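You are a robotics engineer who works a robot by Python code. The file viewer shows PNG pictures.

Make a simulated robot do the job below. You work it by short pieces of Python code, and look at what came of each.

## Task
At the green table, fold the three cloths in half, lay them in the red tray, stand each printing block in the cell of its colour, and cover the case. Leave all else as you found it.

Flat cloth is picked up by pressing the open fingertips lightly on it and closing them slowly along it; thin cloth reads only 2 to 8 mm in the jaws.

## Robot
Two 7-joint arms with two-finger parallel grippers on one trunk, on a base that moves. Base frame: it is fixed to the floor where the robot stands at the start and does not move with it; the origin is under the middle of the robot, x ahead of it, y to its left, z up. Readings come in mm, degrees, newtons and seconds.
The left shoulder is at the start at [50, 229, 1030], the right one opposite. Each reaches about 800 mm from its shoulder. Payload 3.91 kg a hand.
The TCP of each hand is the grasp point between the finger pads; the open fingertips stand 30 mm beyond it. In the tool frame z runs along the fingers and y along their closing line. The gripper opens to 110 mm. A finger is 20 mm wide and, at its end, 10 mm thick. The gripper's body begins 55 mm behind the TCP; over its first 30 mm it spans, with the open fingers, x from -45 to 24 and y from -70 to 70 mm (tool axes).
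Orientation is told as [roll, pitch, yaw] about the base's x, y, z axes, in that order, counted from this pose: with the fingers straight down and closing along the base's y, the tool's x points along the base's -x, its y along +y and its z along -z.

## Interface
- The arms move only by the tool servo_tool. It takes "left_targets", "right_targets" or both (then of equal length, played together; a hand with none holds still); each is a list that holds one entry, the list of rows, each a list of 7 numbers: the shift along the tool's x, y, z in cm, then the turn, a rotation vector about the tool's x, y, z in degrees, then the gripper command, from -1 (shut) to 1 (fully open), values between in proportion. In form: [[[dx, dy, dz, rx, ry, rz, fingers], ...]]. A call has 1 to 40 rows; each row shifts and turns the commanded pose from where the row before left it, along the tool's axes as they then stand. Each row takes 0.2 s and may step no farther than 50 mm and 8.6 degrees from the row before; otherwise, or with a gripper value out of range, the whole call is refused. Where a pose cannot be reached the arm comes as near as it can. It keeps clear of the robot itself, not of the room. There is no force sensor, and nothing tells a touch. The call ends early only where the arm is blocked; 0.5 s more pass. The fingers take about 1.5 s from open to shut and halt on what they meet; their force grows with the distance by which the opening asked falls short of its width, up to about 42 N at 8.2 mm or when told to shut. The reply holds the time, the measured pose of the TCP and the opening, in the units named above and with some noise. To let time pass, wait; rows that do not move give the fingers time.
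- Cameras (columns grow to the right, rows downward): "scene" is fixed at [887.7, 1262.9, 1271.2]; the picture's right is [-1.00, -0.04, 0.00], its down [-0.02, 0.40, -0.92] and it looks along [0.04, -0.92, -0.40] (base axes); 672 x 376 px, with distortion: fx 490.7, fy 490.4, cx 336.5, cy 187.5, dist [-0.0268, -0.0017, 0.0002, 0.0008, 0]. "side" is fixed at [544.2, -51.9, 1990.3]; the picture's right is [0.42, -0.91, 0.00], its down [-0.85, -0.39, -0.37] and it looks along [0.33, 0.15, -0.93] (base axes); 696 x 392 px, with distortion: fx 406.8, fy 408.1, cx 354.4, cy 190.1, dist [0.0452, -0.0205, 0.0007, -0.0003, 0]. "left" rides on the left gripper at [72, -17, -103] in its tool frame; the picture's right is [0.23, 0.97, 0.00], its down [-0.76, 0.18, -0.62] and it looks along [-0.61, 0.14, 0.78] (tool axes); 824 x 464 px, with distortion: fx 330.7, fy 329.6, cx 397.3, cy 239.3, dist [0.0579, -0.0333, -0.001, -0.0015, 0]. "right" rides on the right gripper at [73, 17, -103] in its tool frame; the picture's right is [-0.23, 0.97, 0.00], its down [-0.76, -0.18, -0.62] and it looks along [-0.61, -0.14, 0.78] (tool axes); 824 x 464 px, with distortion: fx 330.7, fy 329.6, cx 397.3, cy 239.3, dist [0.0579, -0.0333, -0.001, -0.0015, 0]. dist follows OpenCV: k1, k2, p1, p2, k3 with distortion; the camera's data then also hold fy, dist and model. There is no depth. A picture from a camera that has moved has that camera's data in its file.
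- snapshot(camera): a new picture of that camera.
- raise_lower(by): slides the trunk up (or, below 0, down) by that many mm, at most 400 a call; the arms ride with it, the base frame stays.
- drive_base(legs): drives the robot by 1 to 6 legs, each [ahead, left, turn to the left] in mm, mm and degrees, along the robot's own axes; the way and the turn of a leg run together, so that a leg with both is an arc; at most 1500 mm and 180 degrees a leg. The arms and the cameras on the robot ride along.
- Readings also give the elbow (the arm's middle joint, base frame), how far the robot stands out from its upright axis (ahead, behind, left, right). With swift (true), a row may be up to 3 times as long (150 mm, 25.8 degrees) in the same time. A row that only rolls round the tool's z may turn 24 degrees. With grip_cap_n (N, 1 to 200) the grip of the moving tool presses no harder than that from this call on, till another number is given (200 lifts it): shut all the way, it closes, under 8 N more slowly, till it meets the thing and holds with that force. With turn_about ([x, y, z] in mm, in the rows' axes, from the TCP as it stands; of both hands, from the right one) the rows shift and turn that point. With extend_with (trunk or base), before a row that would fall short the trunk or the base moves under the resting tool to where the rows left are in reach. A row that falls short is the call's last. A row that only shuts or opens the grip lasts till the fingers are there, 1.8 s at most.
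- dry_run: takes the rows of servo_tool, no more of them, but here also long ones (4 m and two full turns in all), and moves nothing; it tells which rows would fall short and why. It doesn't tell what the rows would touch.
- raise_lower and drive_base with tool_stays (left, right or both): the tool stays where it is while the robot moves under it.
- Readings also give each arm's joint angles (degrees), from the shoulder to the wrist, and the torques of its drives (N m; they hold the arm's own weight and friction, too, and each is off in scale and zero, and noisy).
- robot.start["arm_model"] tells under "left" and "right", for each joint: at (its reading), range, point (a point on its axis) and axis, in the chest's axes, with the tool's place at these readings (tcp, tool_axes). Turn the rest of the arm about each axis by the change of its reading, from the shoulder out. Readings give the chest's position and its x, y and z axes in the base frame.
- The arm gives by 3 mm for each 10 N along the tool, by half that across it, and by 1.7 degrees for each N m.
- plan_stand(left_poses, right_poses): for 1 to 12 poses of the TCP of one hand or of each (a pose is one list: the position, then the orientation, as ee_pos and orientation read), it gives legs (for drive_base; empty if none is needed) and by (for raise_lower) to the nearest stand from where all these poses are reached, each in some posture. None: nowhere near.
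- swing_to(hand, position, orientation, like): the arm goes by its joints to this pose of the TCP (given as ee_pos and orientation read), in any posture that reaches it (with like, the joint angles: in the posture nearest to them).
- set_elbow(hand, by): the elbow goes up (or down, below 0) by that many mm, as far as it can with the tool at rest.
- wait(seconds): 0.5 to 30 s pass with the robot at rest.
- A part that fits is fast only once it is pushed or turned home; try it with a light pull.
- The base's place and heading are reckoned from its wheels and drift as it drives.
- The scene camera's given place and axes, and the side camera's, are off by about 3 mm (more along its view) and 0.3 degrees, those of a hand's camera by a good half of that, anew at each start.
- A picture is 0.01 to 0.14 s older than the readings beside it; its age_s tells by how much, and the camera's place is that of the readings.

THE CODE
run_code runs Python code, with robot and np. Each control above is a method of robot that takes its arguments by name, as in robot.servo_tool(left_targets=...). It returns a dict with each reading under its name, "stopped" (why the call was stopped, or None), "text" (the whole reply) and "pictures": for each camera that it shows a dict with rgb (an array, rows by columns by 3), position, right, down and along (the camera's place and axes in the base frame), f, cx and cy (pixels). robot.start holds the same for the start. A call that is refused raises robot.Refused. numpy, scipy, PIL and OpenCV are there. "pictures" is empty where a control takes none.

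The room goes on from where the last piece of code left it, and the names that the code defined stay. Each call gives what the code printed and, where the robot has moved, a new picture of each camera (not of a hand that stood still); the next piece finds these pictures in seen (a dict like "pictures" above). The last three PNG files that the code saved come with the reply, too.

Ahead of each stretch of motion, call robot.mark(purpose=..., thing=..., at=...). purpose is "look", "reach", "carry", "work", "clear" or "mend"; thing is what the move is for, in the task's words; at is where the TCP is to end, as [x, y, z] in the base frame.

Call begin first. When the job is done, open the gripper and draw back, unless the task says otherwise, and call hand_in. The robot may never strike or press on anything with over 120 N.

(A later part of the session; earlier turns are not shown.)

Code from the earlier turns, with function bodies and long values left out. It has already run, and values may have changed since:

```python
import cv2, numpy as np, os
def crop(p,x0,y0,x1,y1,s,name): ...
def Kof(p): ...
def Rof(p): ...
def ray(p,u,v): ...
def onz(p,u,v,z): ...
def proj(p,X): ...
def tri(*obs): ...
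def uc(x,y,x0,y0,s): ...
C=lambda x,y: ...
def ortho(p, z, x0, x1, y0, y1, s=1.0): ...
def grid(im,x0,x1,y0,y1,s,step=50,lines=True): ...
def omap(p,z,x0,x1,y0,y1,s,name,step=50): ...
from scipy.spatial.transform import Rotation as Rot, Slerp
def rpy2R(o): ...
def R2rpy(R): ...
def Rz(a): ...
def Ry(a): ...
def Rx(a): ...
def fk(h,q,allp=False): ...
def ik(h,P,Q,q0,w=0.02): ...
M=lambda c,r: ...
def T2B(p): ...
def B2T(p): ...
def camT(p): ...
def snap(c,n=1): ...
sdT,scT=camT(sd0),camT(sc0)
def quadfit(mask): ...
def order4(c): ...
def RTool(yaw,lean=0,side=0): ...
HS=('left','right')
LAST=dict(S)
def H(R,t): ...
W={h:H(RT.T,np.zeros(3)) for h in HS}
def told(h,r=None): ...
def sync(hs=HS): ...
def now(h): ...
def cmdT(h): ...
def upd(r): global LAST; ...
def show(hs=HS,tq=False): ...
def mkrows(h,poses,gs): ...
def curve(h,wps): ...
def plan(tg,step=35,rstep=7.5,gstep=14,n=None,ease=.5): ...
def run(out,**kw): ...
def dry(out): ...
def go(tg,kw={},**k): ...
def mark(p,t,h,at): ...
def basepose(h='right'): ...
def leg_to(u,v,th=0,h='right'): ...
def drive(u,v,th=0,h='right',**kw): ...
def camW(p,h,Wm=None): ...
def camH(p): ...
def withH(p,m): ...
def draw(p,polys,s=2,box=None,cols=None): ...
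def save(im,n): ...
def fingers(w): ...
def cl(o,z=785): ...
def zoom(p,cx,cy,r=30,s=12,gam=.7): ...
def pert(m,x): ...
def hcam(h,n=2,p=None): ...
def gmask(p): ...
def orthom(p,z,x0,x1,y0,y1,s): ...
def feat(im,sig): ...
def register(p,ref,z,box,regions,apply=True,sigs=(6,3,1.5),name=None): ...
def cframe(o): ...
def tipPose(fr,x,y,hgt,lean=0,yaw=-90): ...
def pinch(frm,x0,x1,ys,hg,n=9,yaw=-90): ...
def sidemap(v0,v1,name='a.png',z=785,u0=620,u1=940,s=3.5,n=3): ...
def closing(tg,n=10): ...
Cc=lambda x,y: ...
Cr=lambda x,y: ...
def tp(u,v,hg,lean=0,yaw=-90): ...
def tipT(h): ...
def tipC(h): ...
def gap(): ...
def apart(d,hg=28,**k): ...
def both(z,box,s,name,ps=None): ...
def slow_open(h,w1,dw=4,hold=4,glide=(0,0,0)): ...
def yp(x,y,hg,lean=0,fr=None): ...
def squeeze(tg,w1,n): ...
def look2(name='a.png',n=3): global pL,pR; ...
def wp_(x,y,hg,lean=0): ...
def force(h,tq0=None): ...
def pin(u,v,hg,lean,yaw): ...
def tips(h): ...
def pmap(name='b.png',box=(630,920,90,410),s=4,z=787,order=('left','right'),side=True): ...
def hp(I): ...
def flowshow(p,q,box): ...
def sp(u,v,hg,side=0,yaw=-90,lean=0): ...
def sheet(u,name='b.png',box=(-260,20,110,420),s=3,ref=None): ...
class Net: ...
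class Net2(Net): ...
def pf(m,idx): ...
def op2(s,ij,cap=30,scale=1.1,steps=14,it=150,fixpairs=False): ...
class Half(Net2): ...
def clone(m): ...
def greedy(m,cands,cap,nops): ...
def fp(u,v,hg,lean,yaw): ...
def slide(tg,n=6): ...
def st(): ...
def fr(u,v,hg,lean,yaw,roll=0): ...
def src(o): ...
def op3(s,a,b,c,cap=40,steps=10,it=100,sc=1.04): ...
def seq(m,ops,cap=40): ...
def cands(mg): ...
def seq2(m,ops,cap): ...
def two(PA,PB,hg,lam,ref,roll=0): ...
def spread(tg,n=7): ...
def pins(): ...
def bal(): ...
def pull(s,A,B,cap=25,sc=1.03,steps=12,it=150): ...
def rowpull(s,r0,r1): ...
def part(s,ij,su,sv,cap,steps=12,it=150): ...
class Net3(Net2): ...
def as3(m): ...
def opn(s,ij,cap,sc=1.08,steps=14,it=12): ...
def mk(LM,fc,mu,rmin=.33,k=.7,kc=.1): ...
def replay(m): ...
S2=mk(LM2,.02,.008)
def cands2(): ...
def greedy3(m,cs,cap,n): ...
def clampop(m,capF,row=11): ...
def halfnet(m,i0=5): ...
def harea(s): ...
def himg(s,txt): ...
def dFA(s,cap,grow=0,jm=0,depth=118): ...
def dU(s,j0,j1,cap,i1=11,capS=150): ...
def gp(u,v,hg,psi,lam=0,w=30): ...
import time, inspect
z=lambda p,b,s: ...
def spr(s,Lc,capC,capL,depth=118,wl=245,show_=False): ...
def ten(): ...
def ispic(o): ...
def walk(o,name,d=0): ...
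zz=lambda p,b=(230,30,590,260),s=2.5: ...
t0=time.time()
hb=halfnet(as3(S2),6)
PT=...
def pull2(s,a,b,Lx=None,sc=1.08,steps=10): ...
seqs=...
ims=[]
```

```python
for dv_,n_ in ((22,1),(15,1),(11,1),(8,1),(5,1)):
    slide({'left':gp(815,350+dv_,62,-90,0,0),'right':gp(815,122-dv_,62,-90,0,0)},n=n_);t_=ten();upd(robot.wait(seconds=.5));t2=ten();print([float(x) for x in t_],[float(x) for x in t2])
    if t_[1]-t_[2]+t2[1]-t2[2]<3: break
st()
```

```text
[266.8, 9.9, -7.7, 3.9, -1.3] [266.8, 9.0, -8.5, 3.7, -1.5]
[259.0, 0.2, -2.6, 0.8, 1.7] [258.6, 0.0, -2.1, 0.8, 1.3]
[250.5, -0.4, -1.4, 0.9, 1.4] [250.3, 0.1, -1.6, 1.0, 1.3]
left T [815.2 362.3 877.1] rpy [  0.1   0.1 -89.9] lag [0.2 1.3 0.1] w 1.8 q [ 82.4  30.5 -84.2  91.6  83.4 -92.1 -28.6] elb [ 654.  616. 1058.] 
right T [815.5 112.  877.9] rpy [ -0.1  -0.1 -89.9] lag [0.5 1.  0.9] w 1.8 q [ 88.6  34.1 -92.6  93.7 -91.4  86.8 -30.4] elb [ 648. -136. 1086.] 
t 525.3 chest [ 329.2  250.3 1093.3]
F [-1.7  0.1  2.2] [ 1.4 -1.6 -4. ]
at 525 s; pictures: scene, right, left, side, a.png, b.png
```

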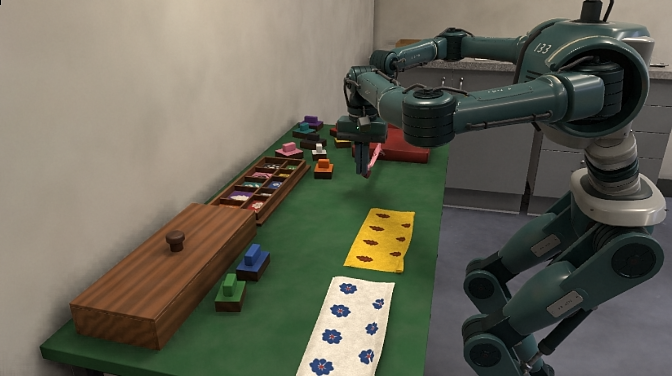

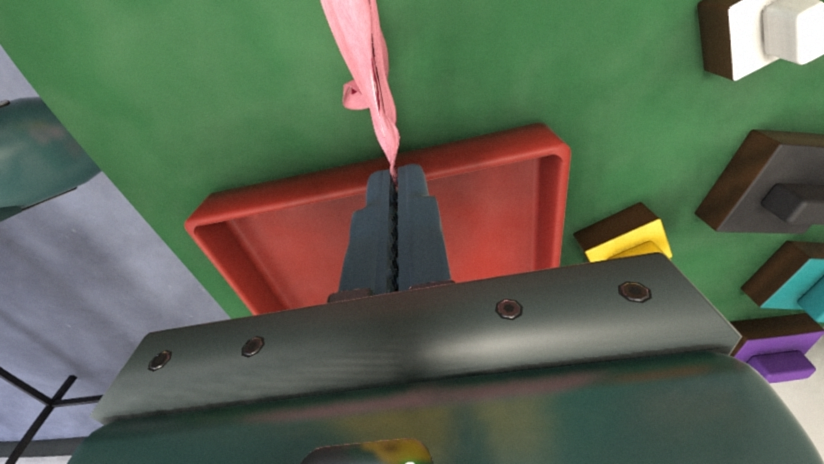

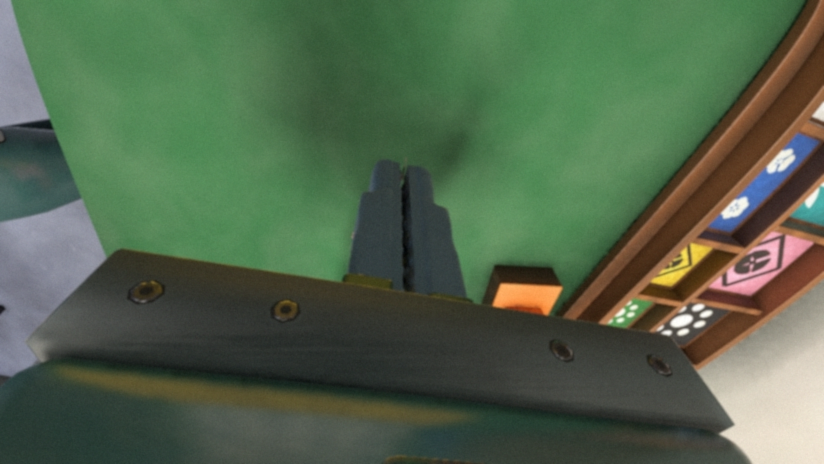

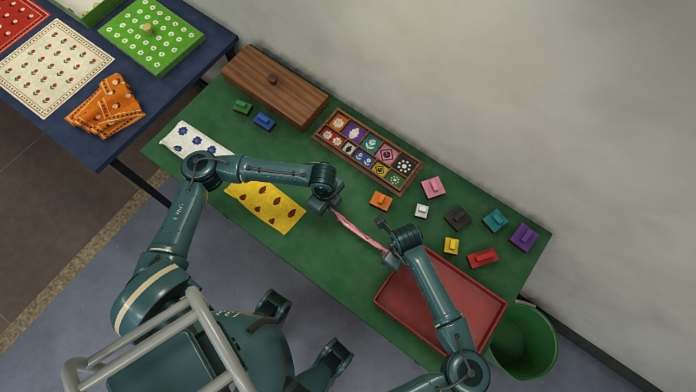

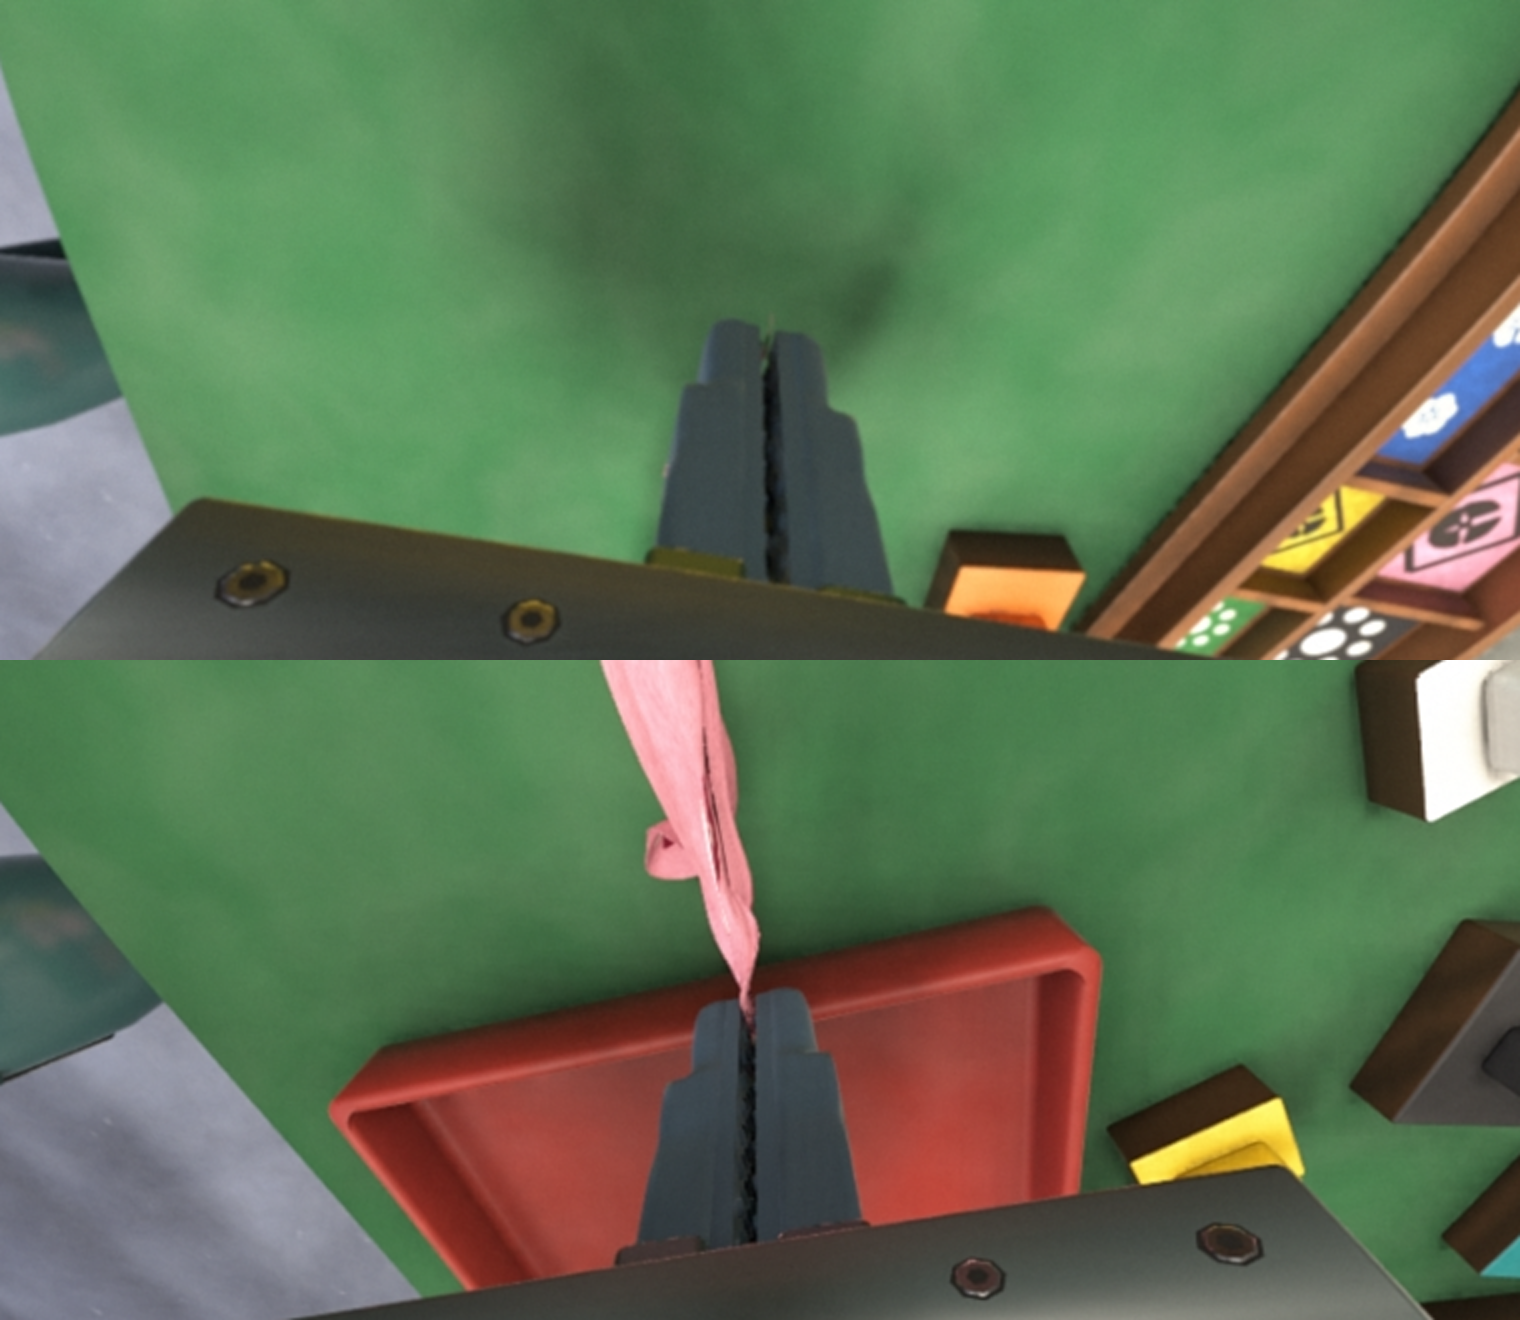

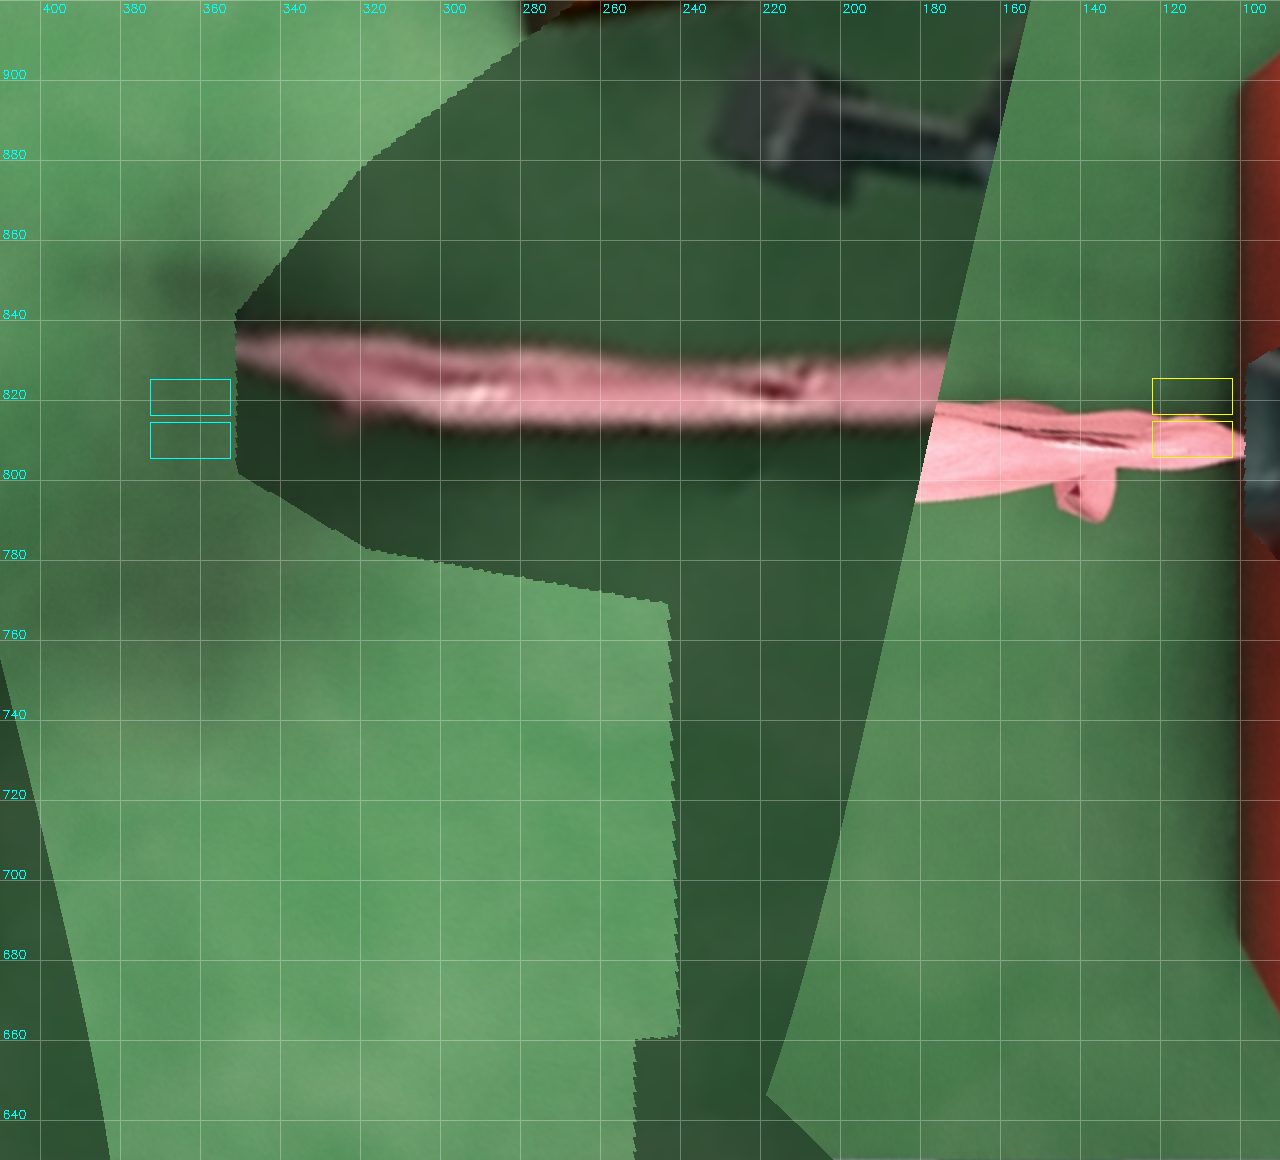

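```python
LAST.pop('pictures',None)
print([ (k,np.round(v,0).tolist()) for k,v in LAST.items() if 'stand' in k or 'out' in k], list(LAST))
def ikT(h,pose,base,q0=None,zc=None):
    zc=zc or LAST['chest position'][2];Rb=Rz(base[2] if len(base)>2 else 0)
    q,ep,er_=ik(h,Rb.T@(pose[0]-np.array([base[0],base[1],zc])),Rb.T@pose[1],LAST[h+'_joint angles'] if q0 is None else q0);return q,ep,er_
def chain(h,poses,base,q0=None,zc=None,pr=True):
    q=LAST[h+'_joint angles'] if q0 is None else q0;ok=True
    for p_ in poses:
        q,ep,er_=ikT(h,p_,base,q,zc);ok&=ep<1.5 and er_<1
        if pr: print(h,p_[0].round(0),q.round(0),round(ep,1),round(er_,1))
    return q,ok
bs=(390,-55)
chain('left',[gp(850,62,8,-90),gp(850,40,40,-135,8),gp(853,18,5,-180,12),gp(853,-138,5,-180,12)],bs)
chain('right',[gp(850,-182,8,-90),gp(830,-100,50,-45,20),gp(830,18,5,0,45),gp(725,65,5,20,35),gp(830,-138,5,0,45),gp(725,-185,5,-20,35)],bs)
chain('right',[gp(850,-182,8,-90),gp(850,-100,40,-135,8),gp(853,18,5,-180,12),gp(853,-138,5,-180,12)],bs)
chain('left',[gp(850,62,8,-90),gp(830,40,50,-45,20),gp(830,18,5,0,45),gp(725,65,5,20,35),gp(830,-138,5,0,45),gp(725,-185,5,-20,35)],bs);
```

```text
[('stands out', [540.0, 300.0, 430.0, 450.0]), ("left joints allow a turn about the tool's z of", [140.0, -200.0]), ("right joints allow a turn about the tool's z of", [200.0, -140.0])] ['stopped', 'text', 'clock', 'left_ee_pos', 'left_orientation', 'left_width', 'left_joint angles', 'left_joint torques', 'left_elbow', 'right_ee_pos', 'right_orientation', 'right_width', 'right_joint angles', 'right_joint torques', 'right_elbow', 'trunk travel left (down, up)', 'robot x, y, heading', 'stands out', 'chest position', 'chest axes', 'arm_model', "left joints allow a turn about the tool's z of", "right joints allow a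 turn about the tool's z of"]
left [850.  62. 823.] [ 77.  33. -87.  98.  79. -88. -25.] 0.0 0.0
left [853.  43. 856.] [ 79.  31. -83.  93.  88. -90. -73.] 0.0 0.0
left [859.  18. 821.] [  78.   21.  -86.   81.   89.  -93. -120.] 0.0 0.0
left [ 859. -138.  821.] [  78.   -7.  -87.   55.   89.  -93. -118.] 0.0 0.0
right [ 850. -182.  823.] [ 84.  34. -95.  98. -96.  82. -25.] 0.0 0.0
right [823. -93. 867.] [  94.   14. -102.  102. -103.   92.  -46.] 0.0 0.0
right [809.  18. 818.] [  94.   -6. -119.  104. -135.   83.  -56.] 0.0 0.0
right [709.  59. 820.] [  95.  -10. -114.  114. -131.   78.  -64.] 0.0 0.0
right [ 809. -138.  818.] [  99.   21. -129.  127. -149.   78.  -54.] 0.0 0.0
right [ 709. -179.  820.] [  95.   22. -124.  140. -133.   95.  -35.] 0.0 0.0
right [ 850. -182.  823.] [ 84.  34. -95.  98. -96.  82. -25.] 0.0 0.0
right [853. -97. 856.] [ 87.  16. -94.  84. -89.  92.  23.] 0.0 0.0
right [859.  18. 821.] [ 82.  -5. -93.  57. -85.  89.  62.] 0.0 0.0
right [ 859. -138.  821.] [ 82.  23. -94.  82. -86.  89.  59.] 0.0 0.0
left [850.  62. 823.] [ 77.  33. -87.  98.  79. -88. -25.] 0.0 0.0
left [823.  47. 867.] [ 71.  43. -76. 118.  69. -79.  28.] 0.0 0.0
left [809.  18. 818.] [ 51.  31. -81. 126.  11. -96.  84.] 0.0 0.0
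left [709.  59. 820.] [  64.   30.  -97.  139.   31. -115.  122.] 0.0 0.0
left [ 809. -138.  818.] [ 71.   0. -99. 103.  26. -97. 104.] 0.0 0.0
left [ 709. -179.  820.] [ 70.  -4. -99. 112.  34. -95.  96.] 0.0 0.0
at 525 s; pictures: none, as the robot has not moved
```

```python
mark('carry','pink cloth to the red tray','right',gp(870,-184,62,-90)[0])
drive(385,-46)
show();look2('a.png')
pL,pR=hcam('left',4),hcam('right',4)
for p_ in (pL,pR):
    try: register(p_,sdT,815,(600,1180,-300,300),[(670,1160,-230,250)],apply=False)
    except Exception as e: print(e)
```

```text
leg [  55.7 -296.3   -0. ] -> [384.6 -45.8  -0.1]
left T [867.1  64.7 877.1] rpy [  0.    0.1 -90.1] lag [0. 0. 0.] w 1.8 q [ 82.4  30.5 -84.2  91.6  83.4 -92.1 -28.6] elb [ 707.  318. 1058.] 
right T [ 870.6 -185.1  877.3] rpy [ -0.1  -0.1 -90. ] lag [0. 0. 0.] w 1.8 q [ 88.6  34.1 -92.7  93.7 -91.4  86.8 -30.4] elb [ 702. -432. 1085.] 
t 528.6 chest [ 384.6  -45.8 1093.3]
left shift [  0.1 -12.6  11. ] turn 1.59 rms 23.0 n 21601
right shift [-9.8 -7.3 14.9] turn -0.11 rms 20.2 n 11896
at 529 s; pictures: scene, right, left, side, a.png
```

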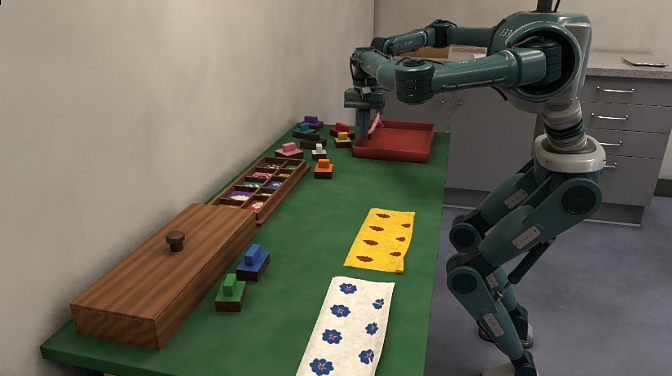

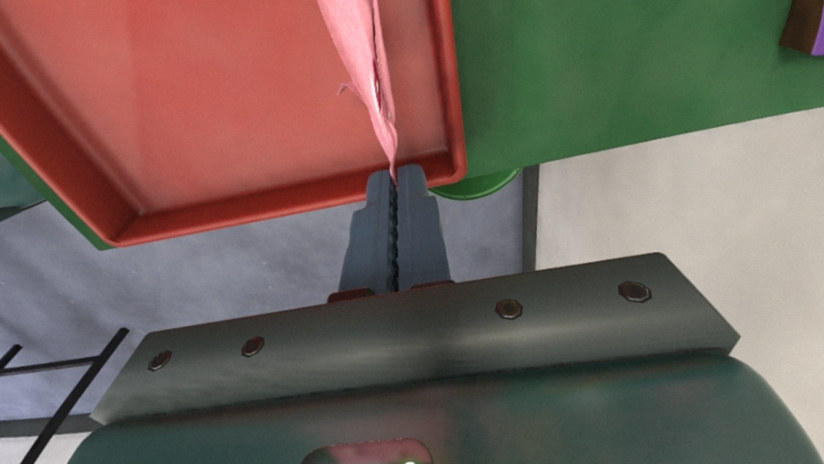

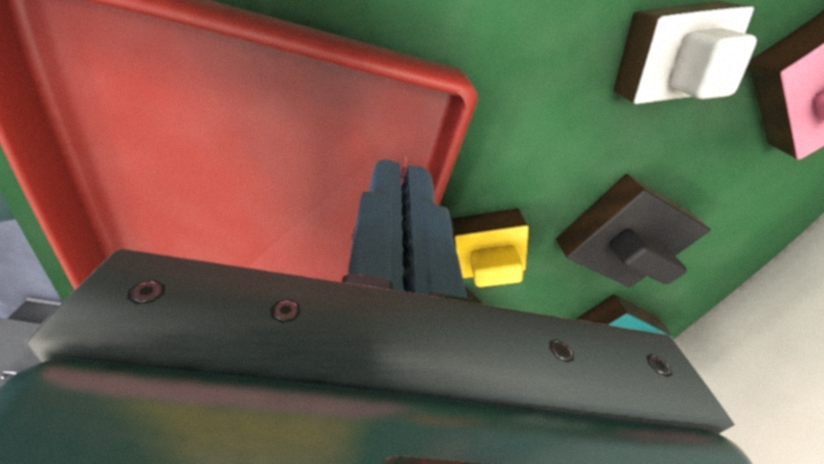

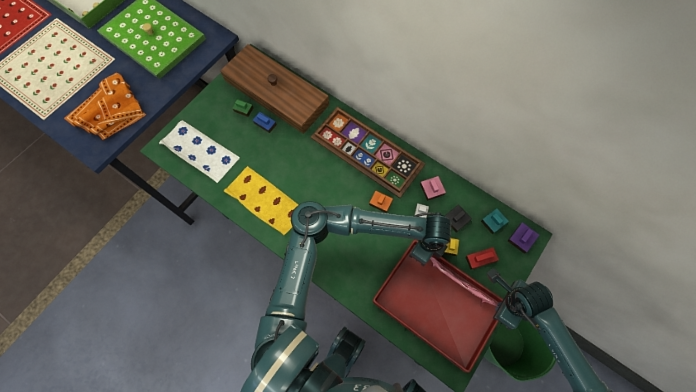

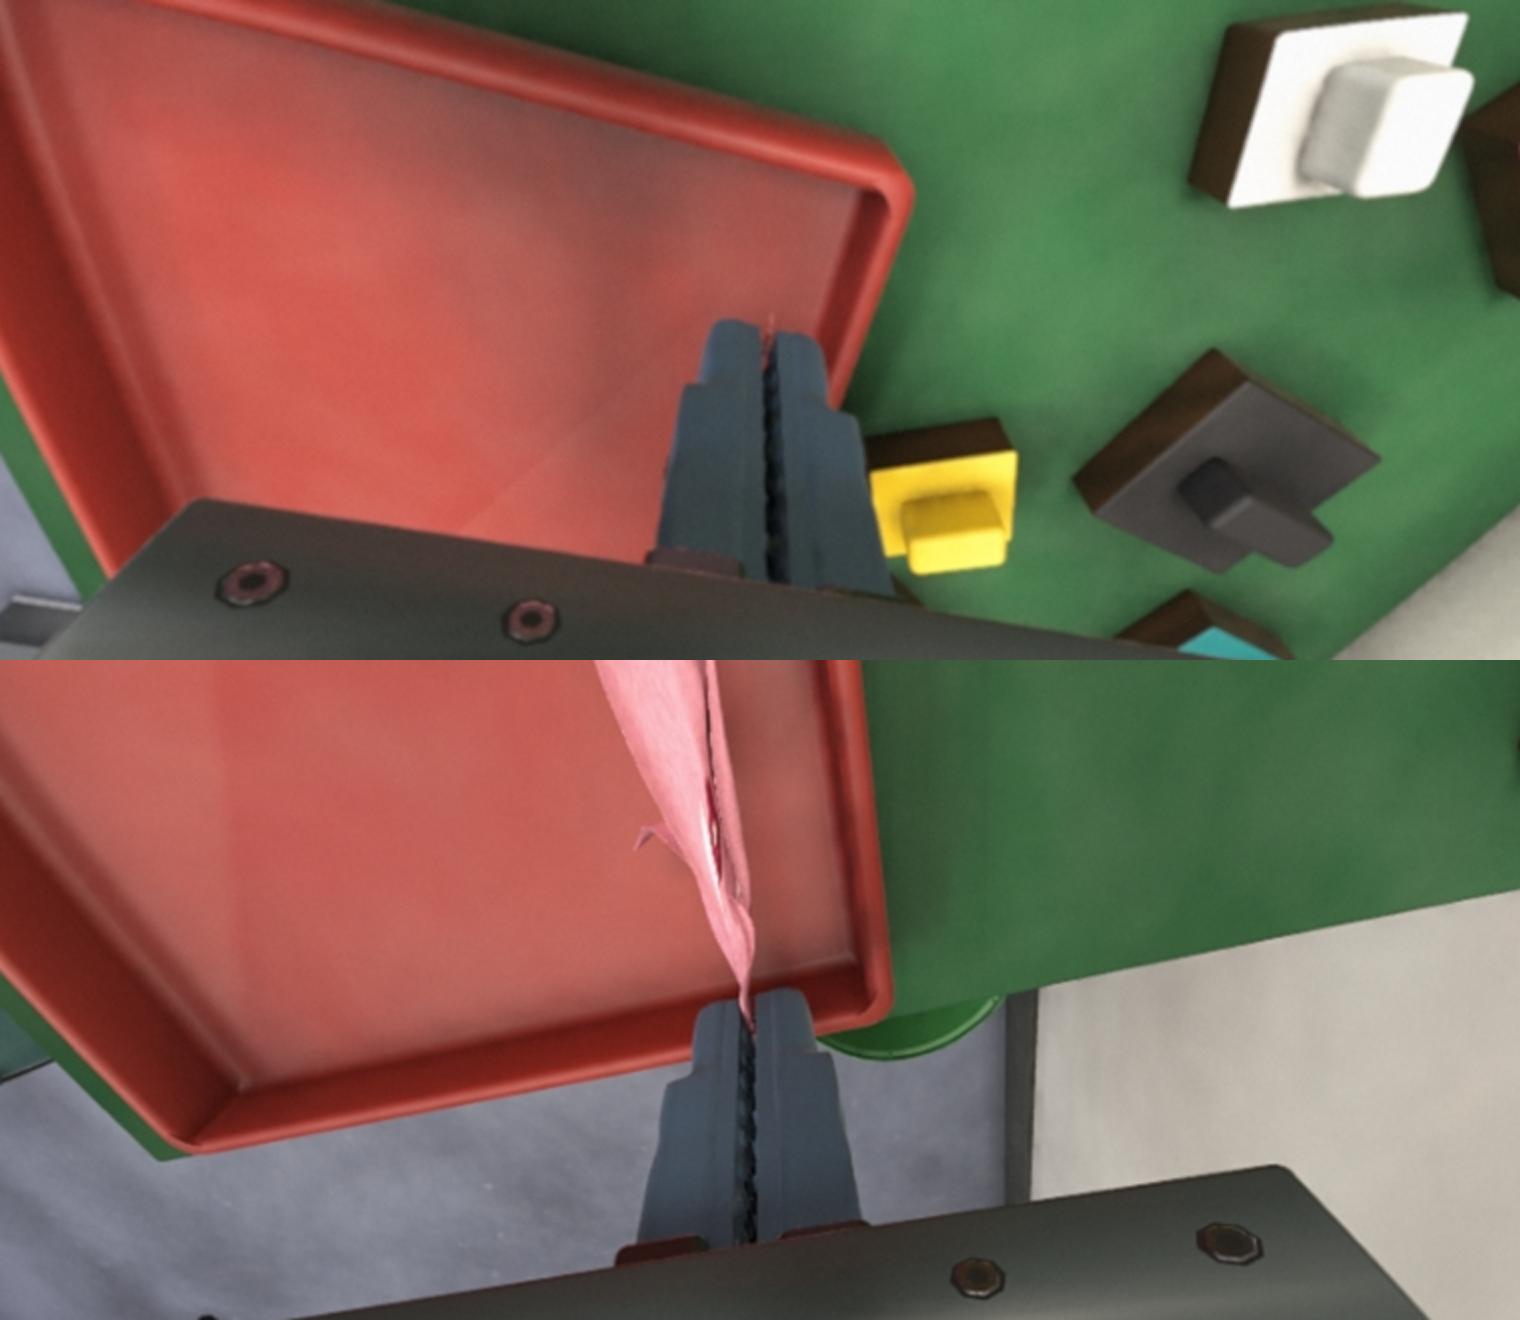

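```python
box=(660,1080,-250,170);s_=2
ims=[grid(ortho(camW(pL,'left'),815,*box,s_),*box,s_,20),grid(ortho(camW(pR,'right'),815,*box,s_),*box,s_,20),grid(ortho(sdT,815,*box,s_),*box,s_,20),grid(ortho(camT(snap('side',4)),850,*box,s_),*box,s_,20)]
save(np.vstack([np.hstack(ims[:2]),np.hstack(ims[2:])]),'b.png')
for h in HS: print(h,W[h][:3,3],np.degrees(Rot.from_matrix(W[h][:3,:3]).as_rotvec()).round(2).tolist())
```

```text
left [-2.1 12.3  6. ] [0.0, 0.0, 11.33]
right [6.1 7.6 6.1] [0.0, 0.0, 12.09]
at 529 s; pictures: b.png
```

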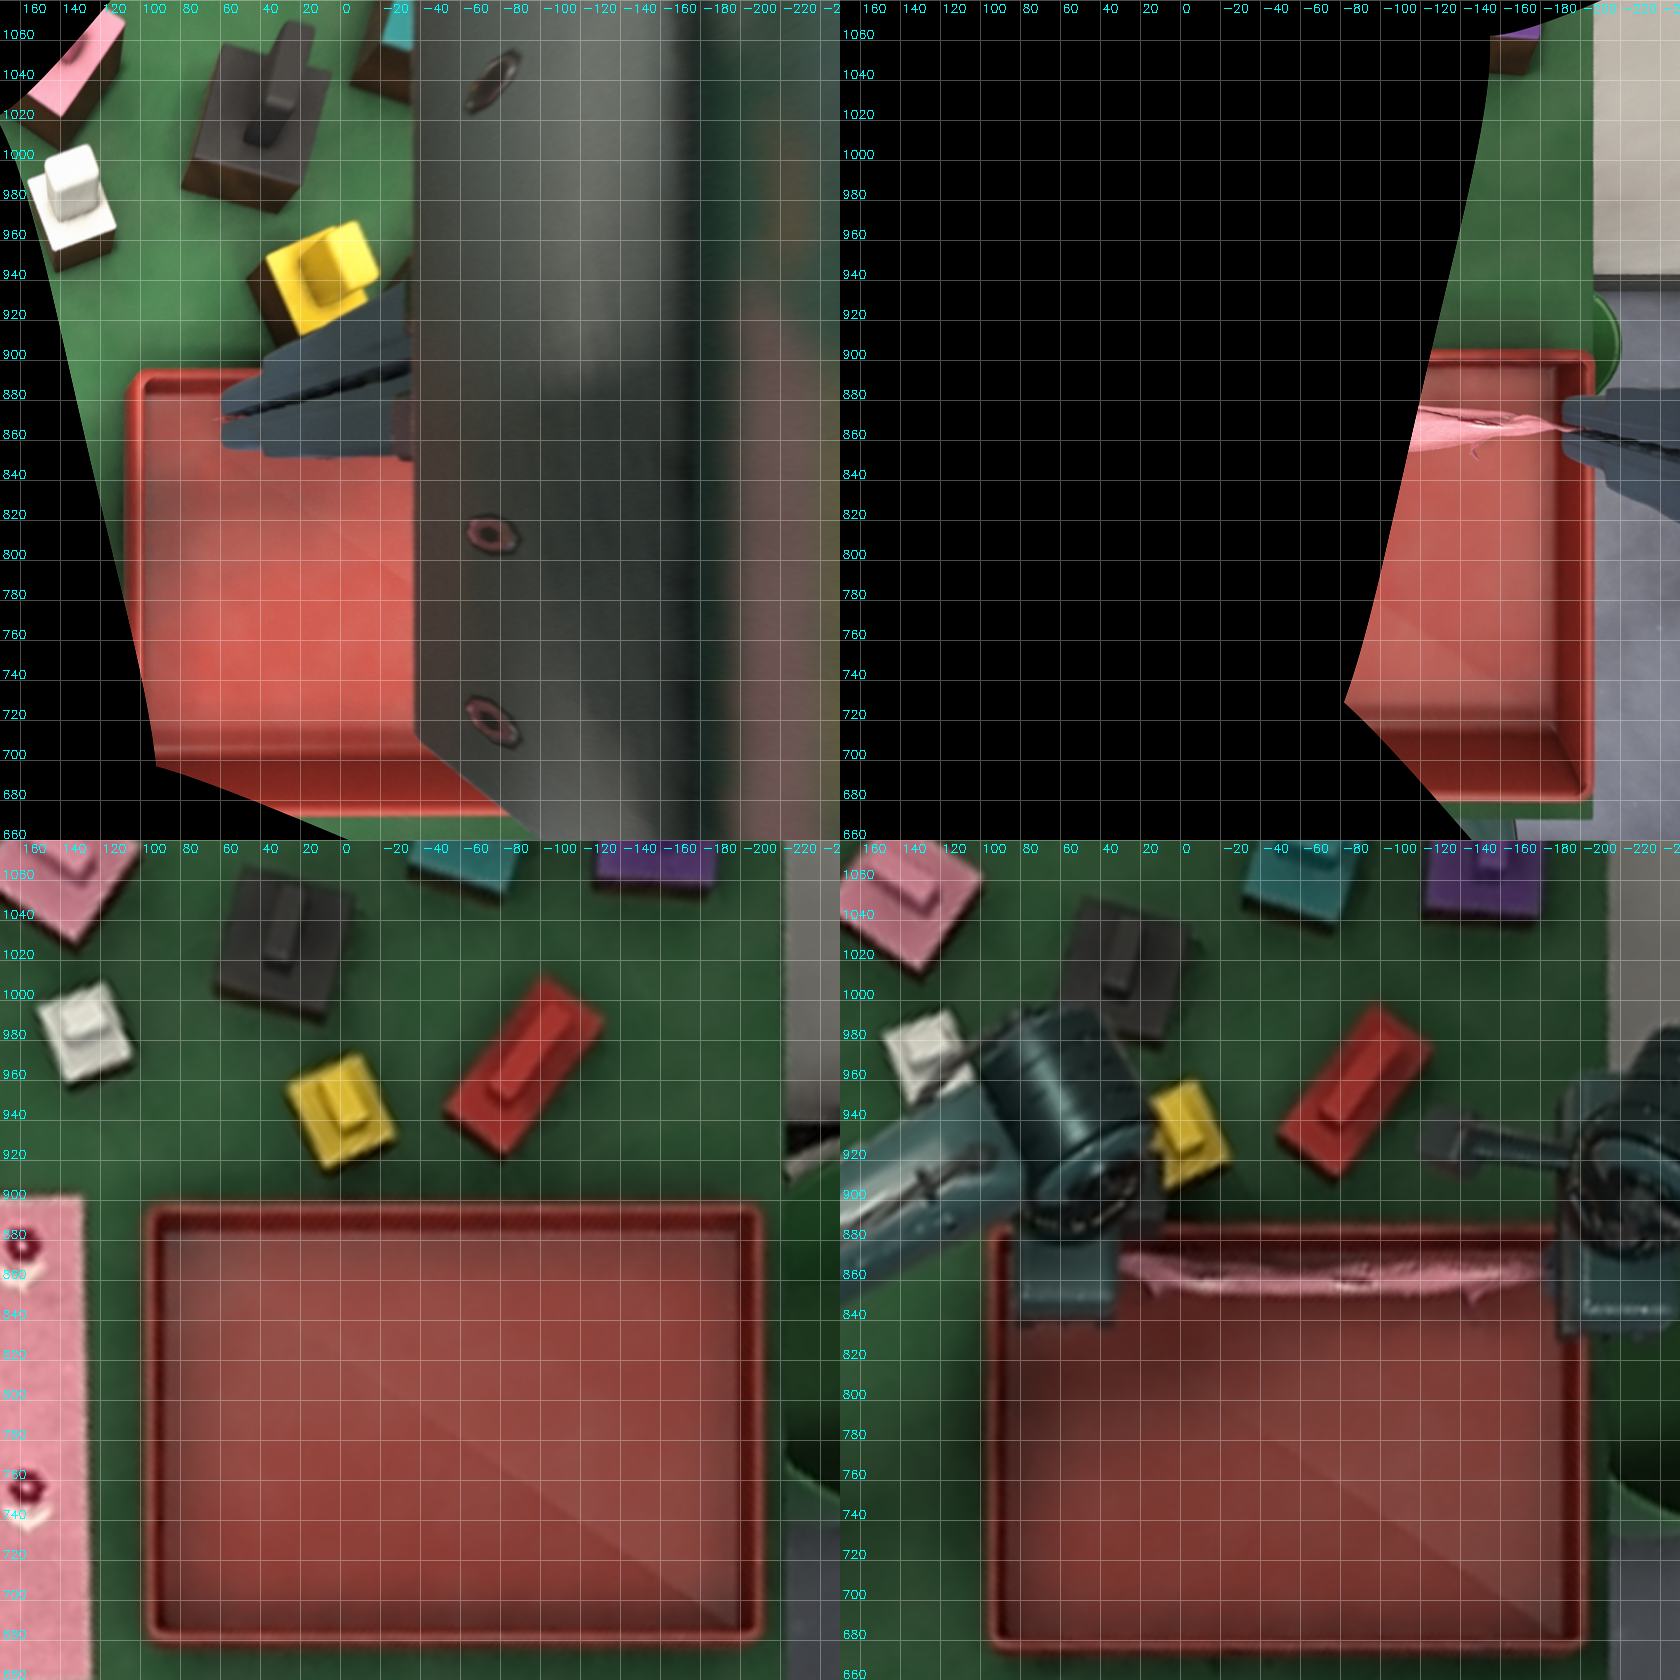

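```python
W['left']=H(np.eye(3),np.array([2,-5,0.]))@W['left'];W['right']=H(np.eye(3),np.array([-4,-5,0.]))@W['right']
L=[gp(835,64,45,-90,0,0),gp(826,64,26,-90,0,0),gp(836,64,15,-90,0,0),gp(846,64,11,-90,0,0)]
R=[gp(835,-180,45,-90,0,0),gp(826,-178,26,-90,0,0),gp(836,-178,15,-90,0,0),gp(846,-178,11,-90,0,0)]
pl=plan({'left':L,'right':R},step=13);dry(pl)
mark('carry','pink cloth to the red tray','right',R[-1][0]);run(pl)
TB=(670,910,-220,110)
def st2(z=795,order=('right','left')):
    show();look2('a.png');pmap('b.png',box=TB,s=4,z=z,order=order)
st2()
```

```text
8 rows: every row is in reach
left T [845.5  64.4 825.7] rpy [  0.1   0.1 -90.1] lag [-0.5  0.4 -0.3] w 1.8 q [ 76.8  33.1 -86.4  96.5  78.4 -87.7 -25.9] elb [ 697.  325. 1032.] 
right T [ 845.2 -177.5  825.9] rpy [  0.   -0.2 -90. ] lag [-0.8  0.5 -0.1] w 1.8 q [ 83.5  33.4 -95.3  96.8 -96.6  82.1 -26. ] elb [ 697. -434. 1060.] 
t 531.4 chest [ 380.5  -51.1 1093.3]
at 531 s; pictures: scene, right, left, side, a.png, b.png
```

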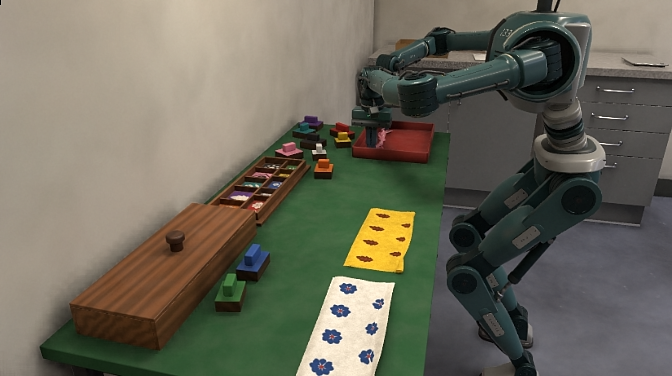

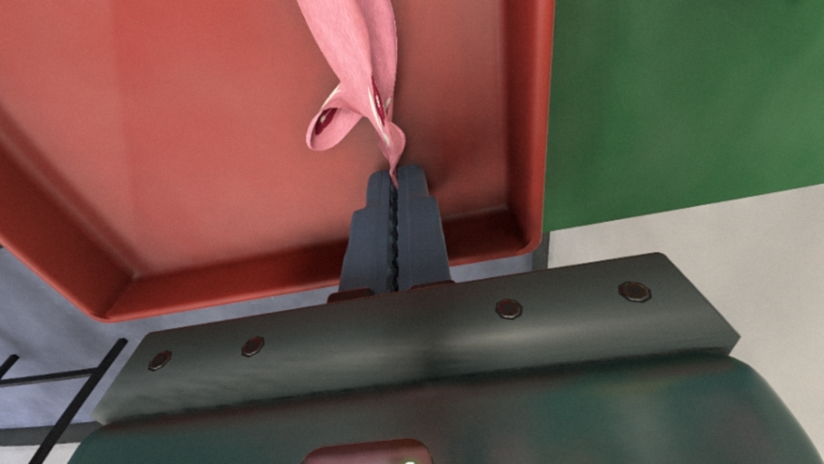

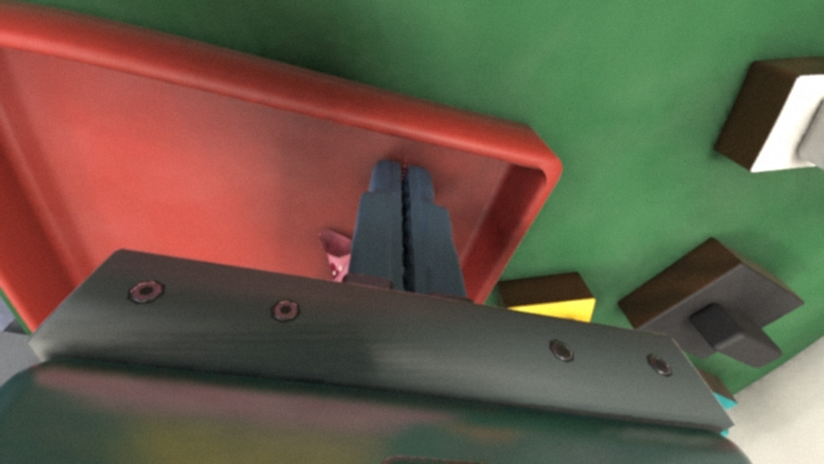

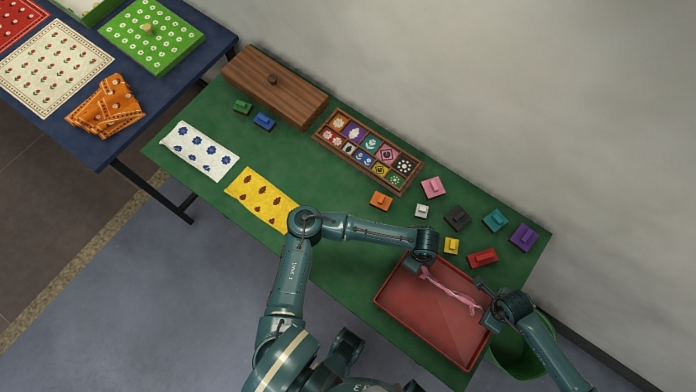

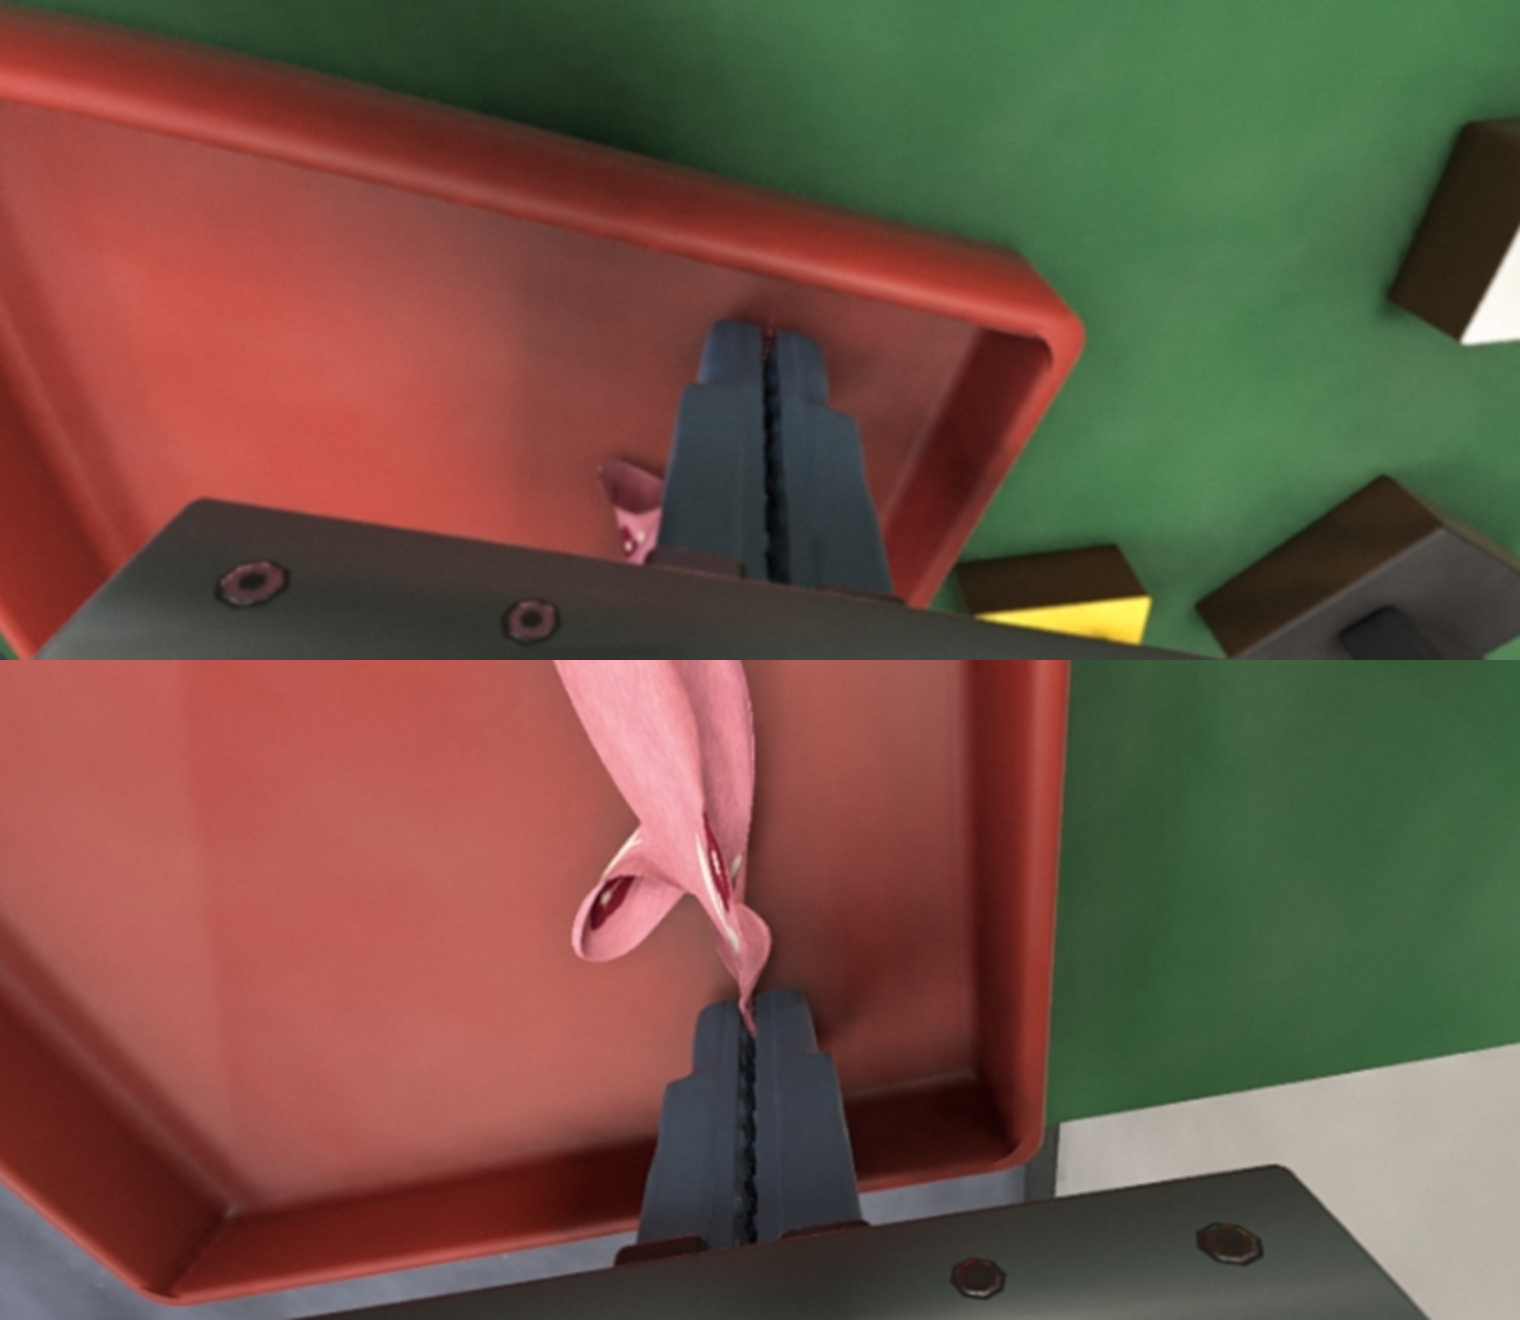

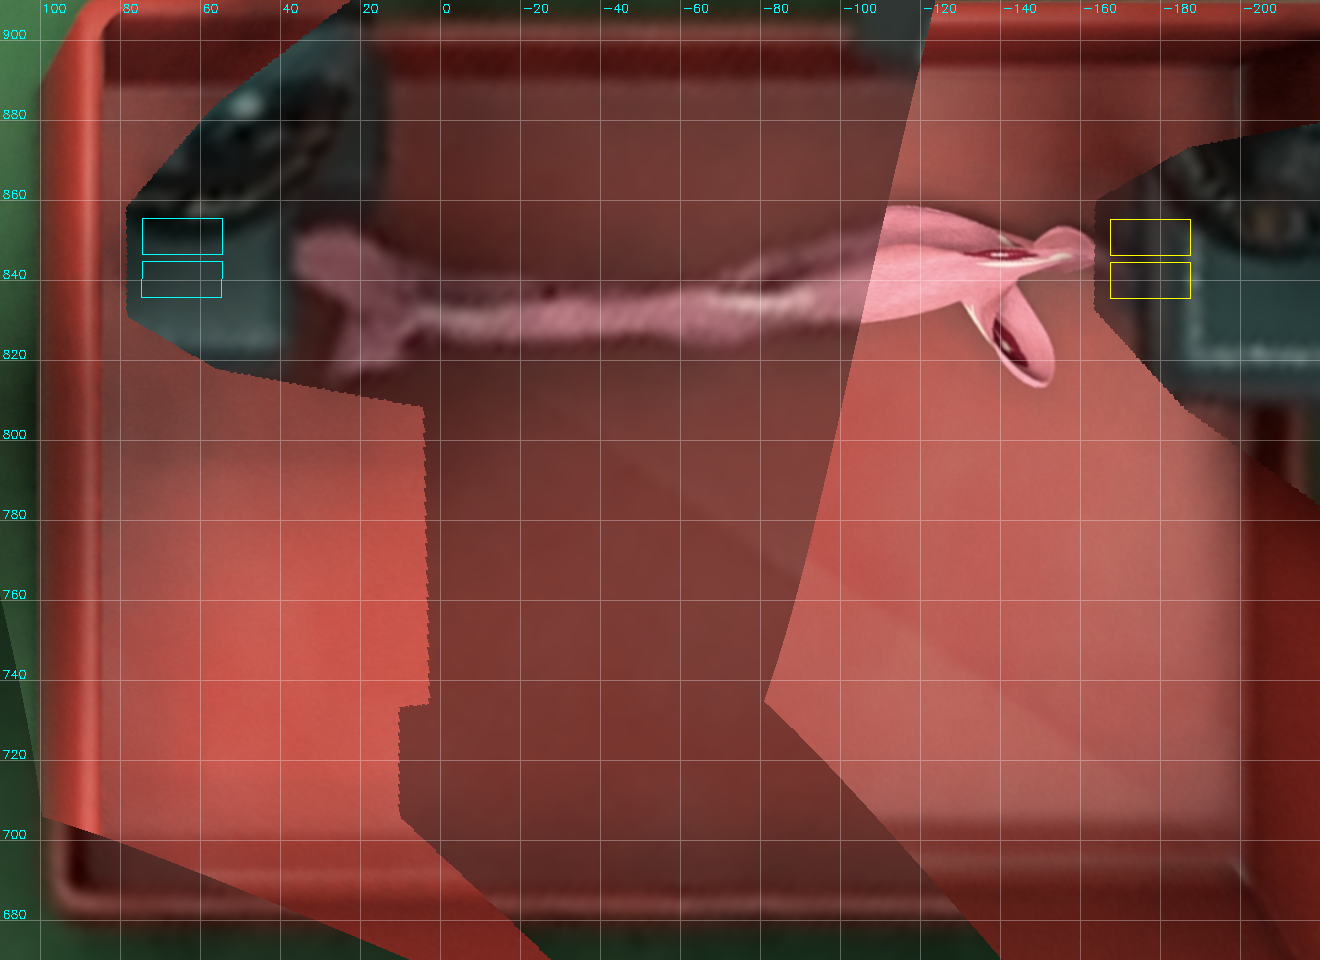

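```python
mark('clear','pink cloth','right',gp(846,-178,30,-90)[0])
slide({'left':gp(847,64,8,-90,0,8),'right':gp(847,-178,8,-90,0,8)},n=2)
slide({'left':gp(847,65,12,-90,0,20),'right':gp(847,-179,12,-90,0,20)},n=2)
L=[gp(847,65,40,-95,0,35),gp(852,45,58,-135,8,60),gp(858,20,50,-170,18,80),gp(858,10,40,-180,22,85)]
R=[gp(846,-178,42,-85,0,26),gp(815,-150,62,-50,12,26),gp(790,-60,58,-15,28,26),gp(792,18,36,0,33,26)]
pl=plan({'left':L,'right':R},step=30);dry(pl)
mark('mend','pink cloth','right',R[-1][0]);run(pl);st2()
```

```text
16 rows: every row is in reach
left T [868.7  10.7 855.7] rpy [ -0.1 -22.1 179.8] lag [-0.5  0.7 -0.9] w 84.2 q [  79.7   14.   -83.6   63.7   96.5 -103.2 -128.2] elb [ 733.  228. 1041.] 
right T [775.1  18.6 851.6] rpy [ -0.3 -33.1  -0. ] lag [-0.6  0.6  0. ] w 25.8 q [  93.    -0.6 -107.7  107.4 -123.9   84.7  -65.7] elb [ 740. -258. 1103.] 
t 537.0 chest [ 380.6  -51.2 1093.4]
at 537 s; pictures: scene, right, left, side, a.png, b.png
```

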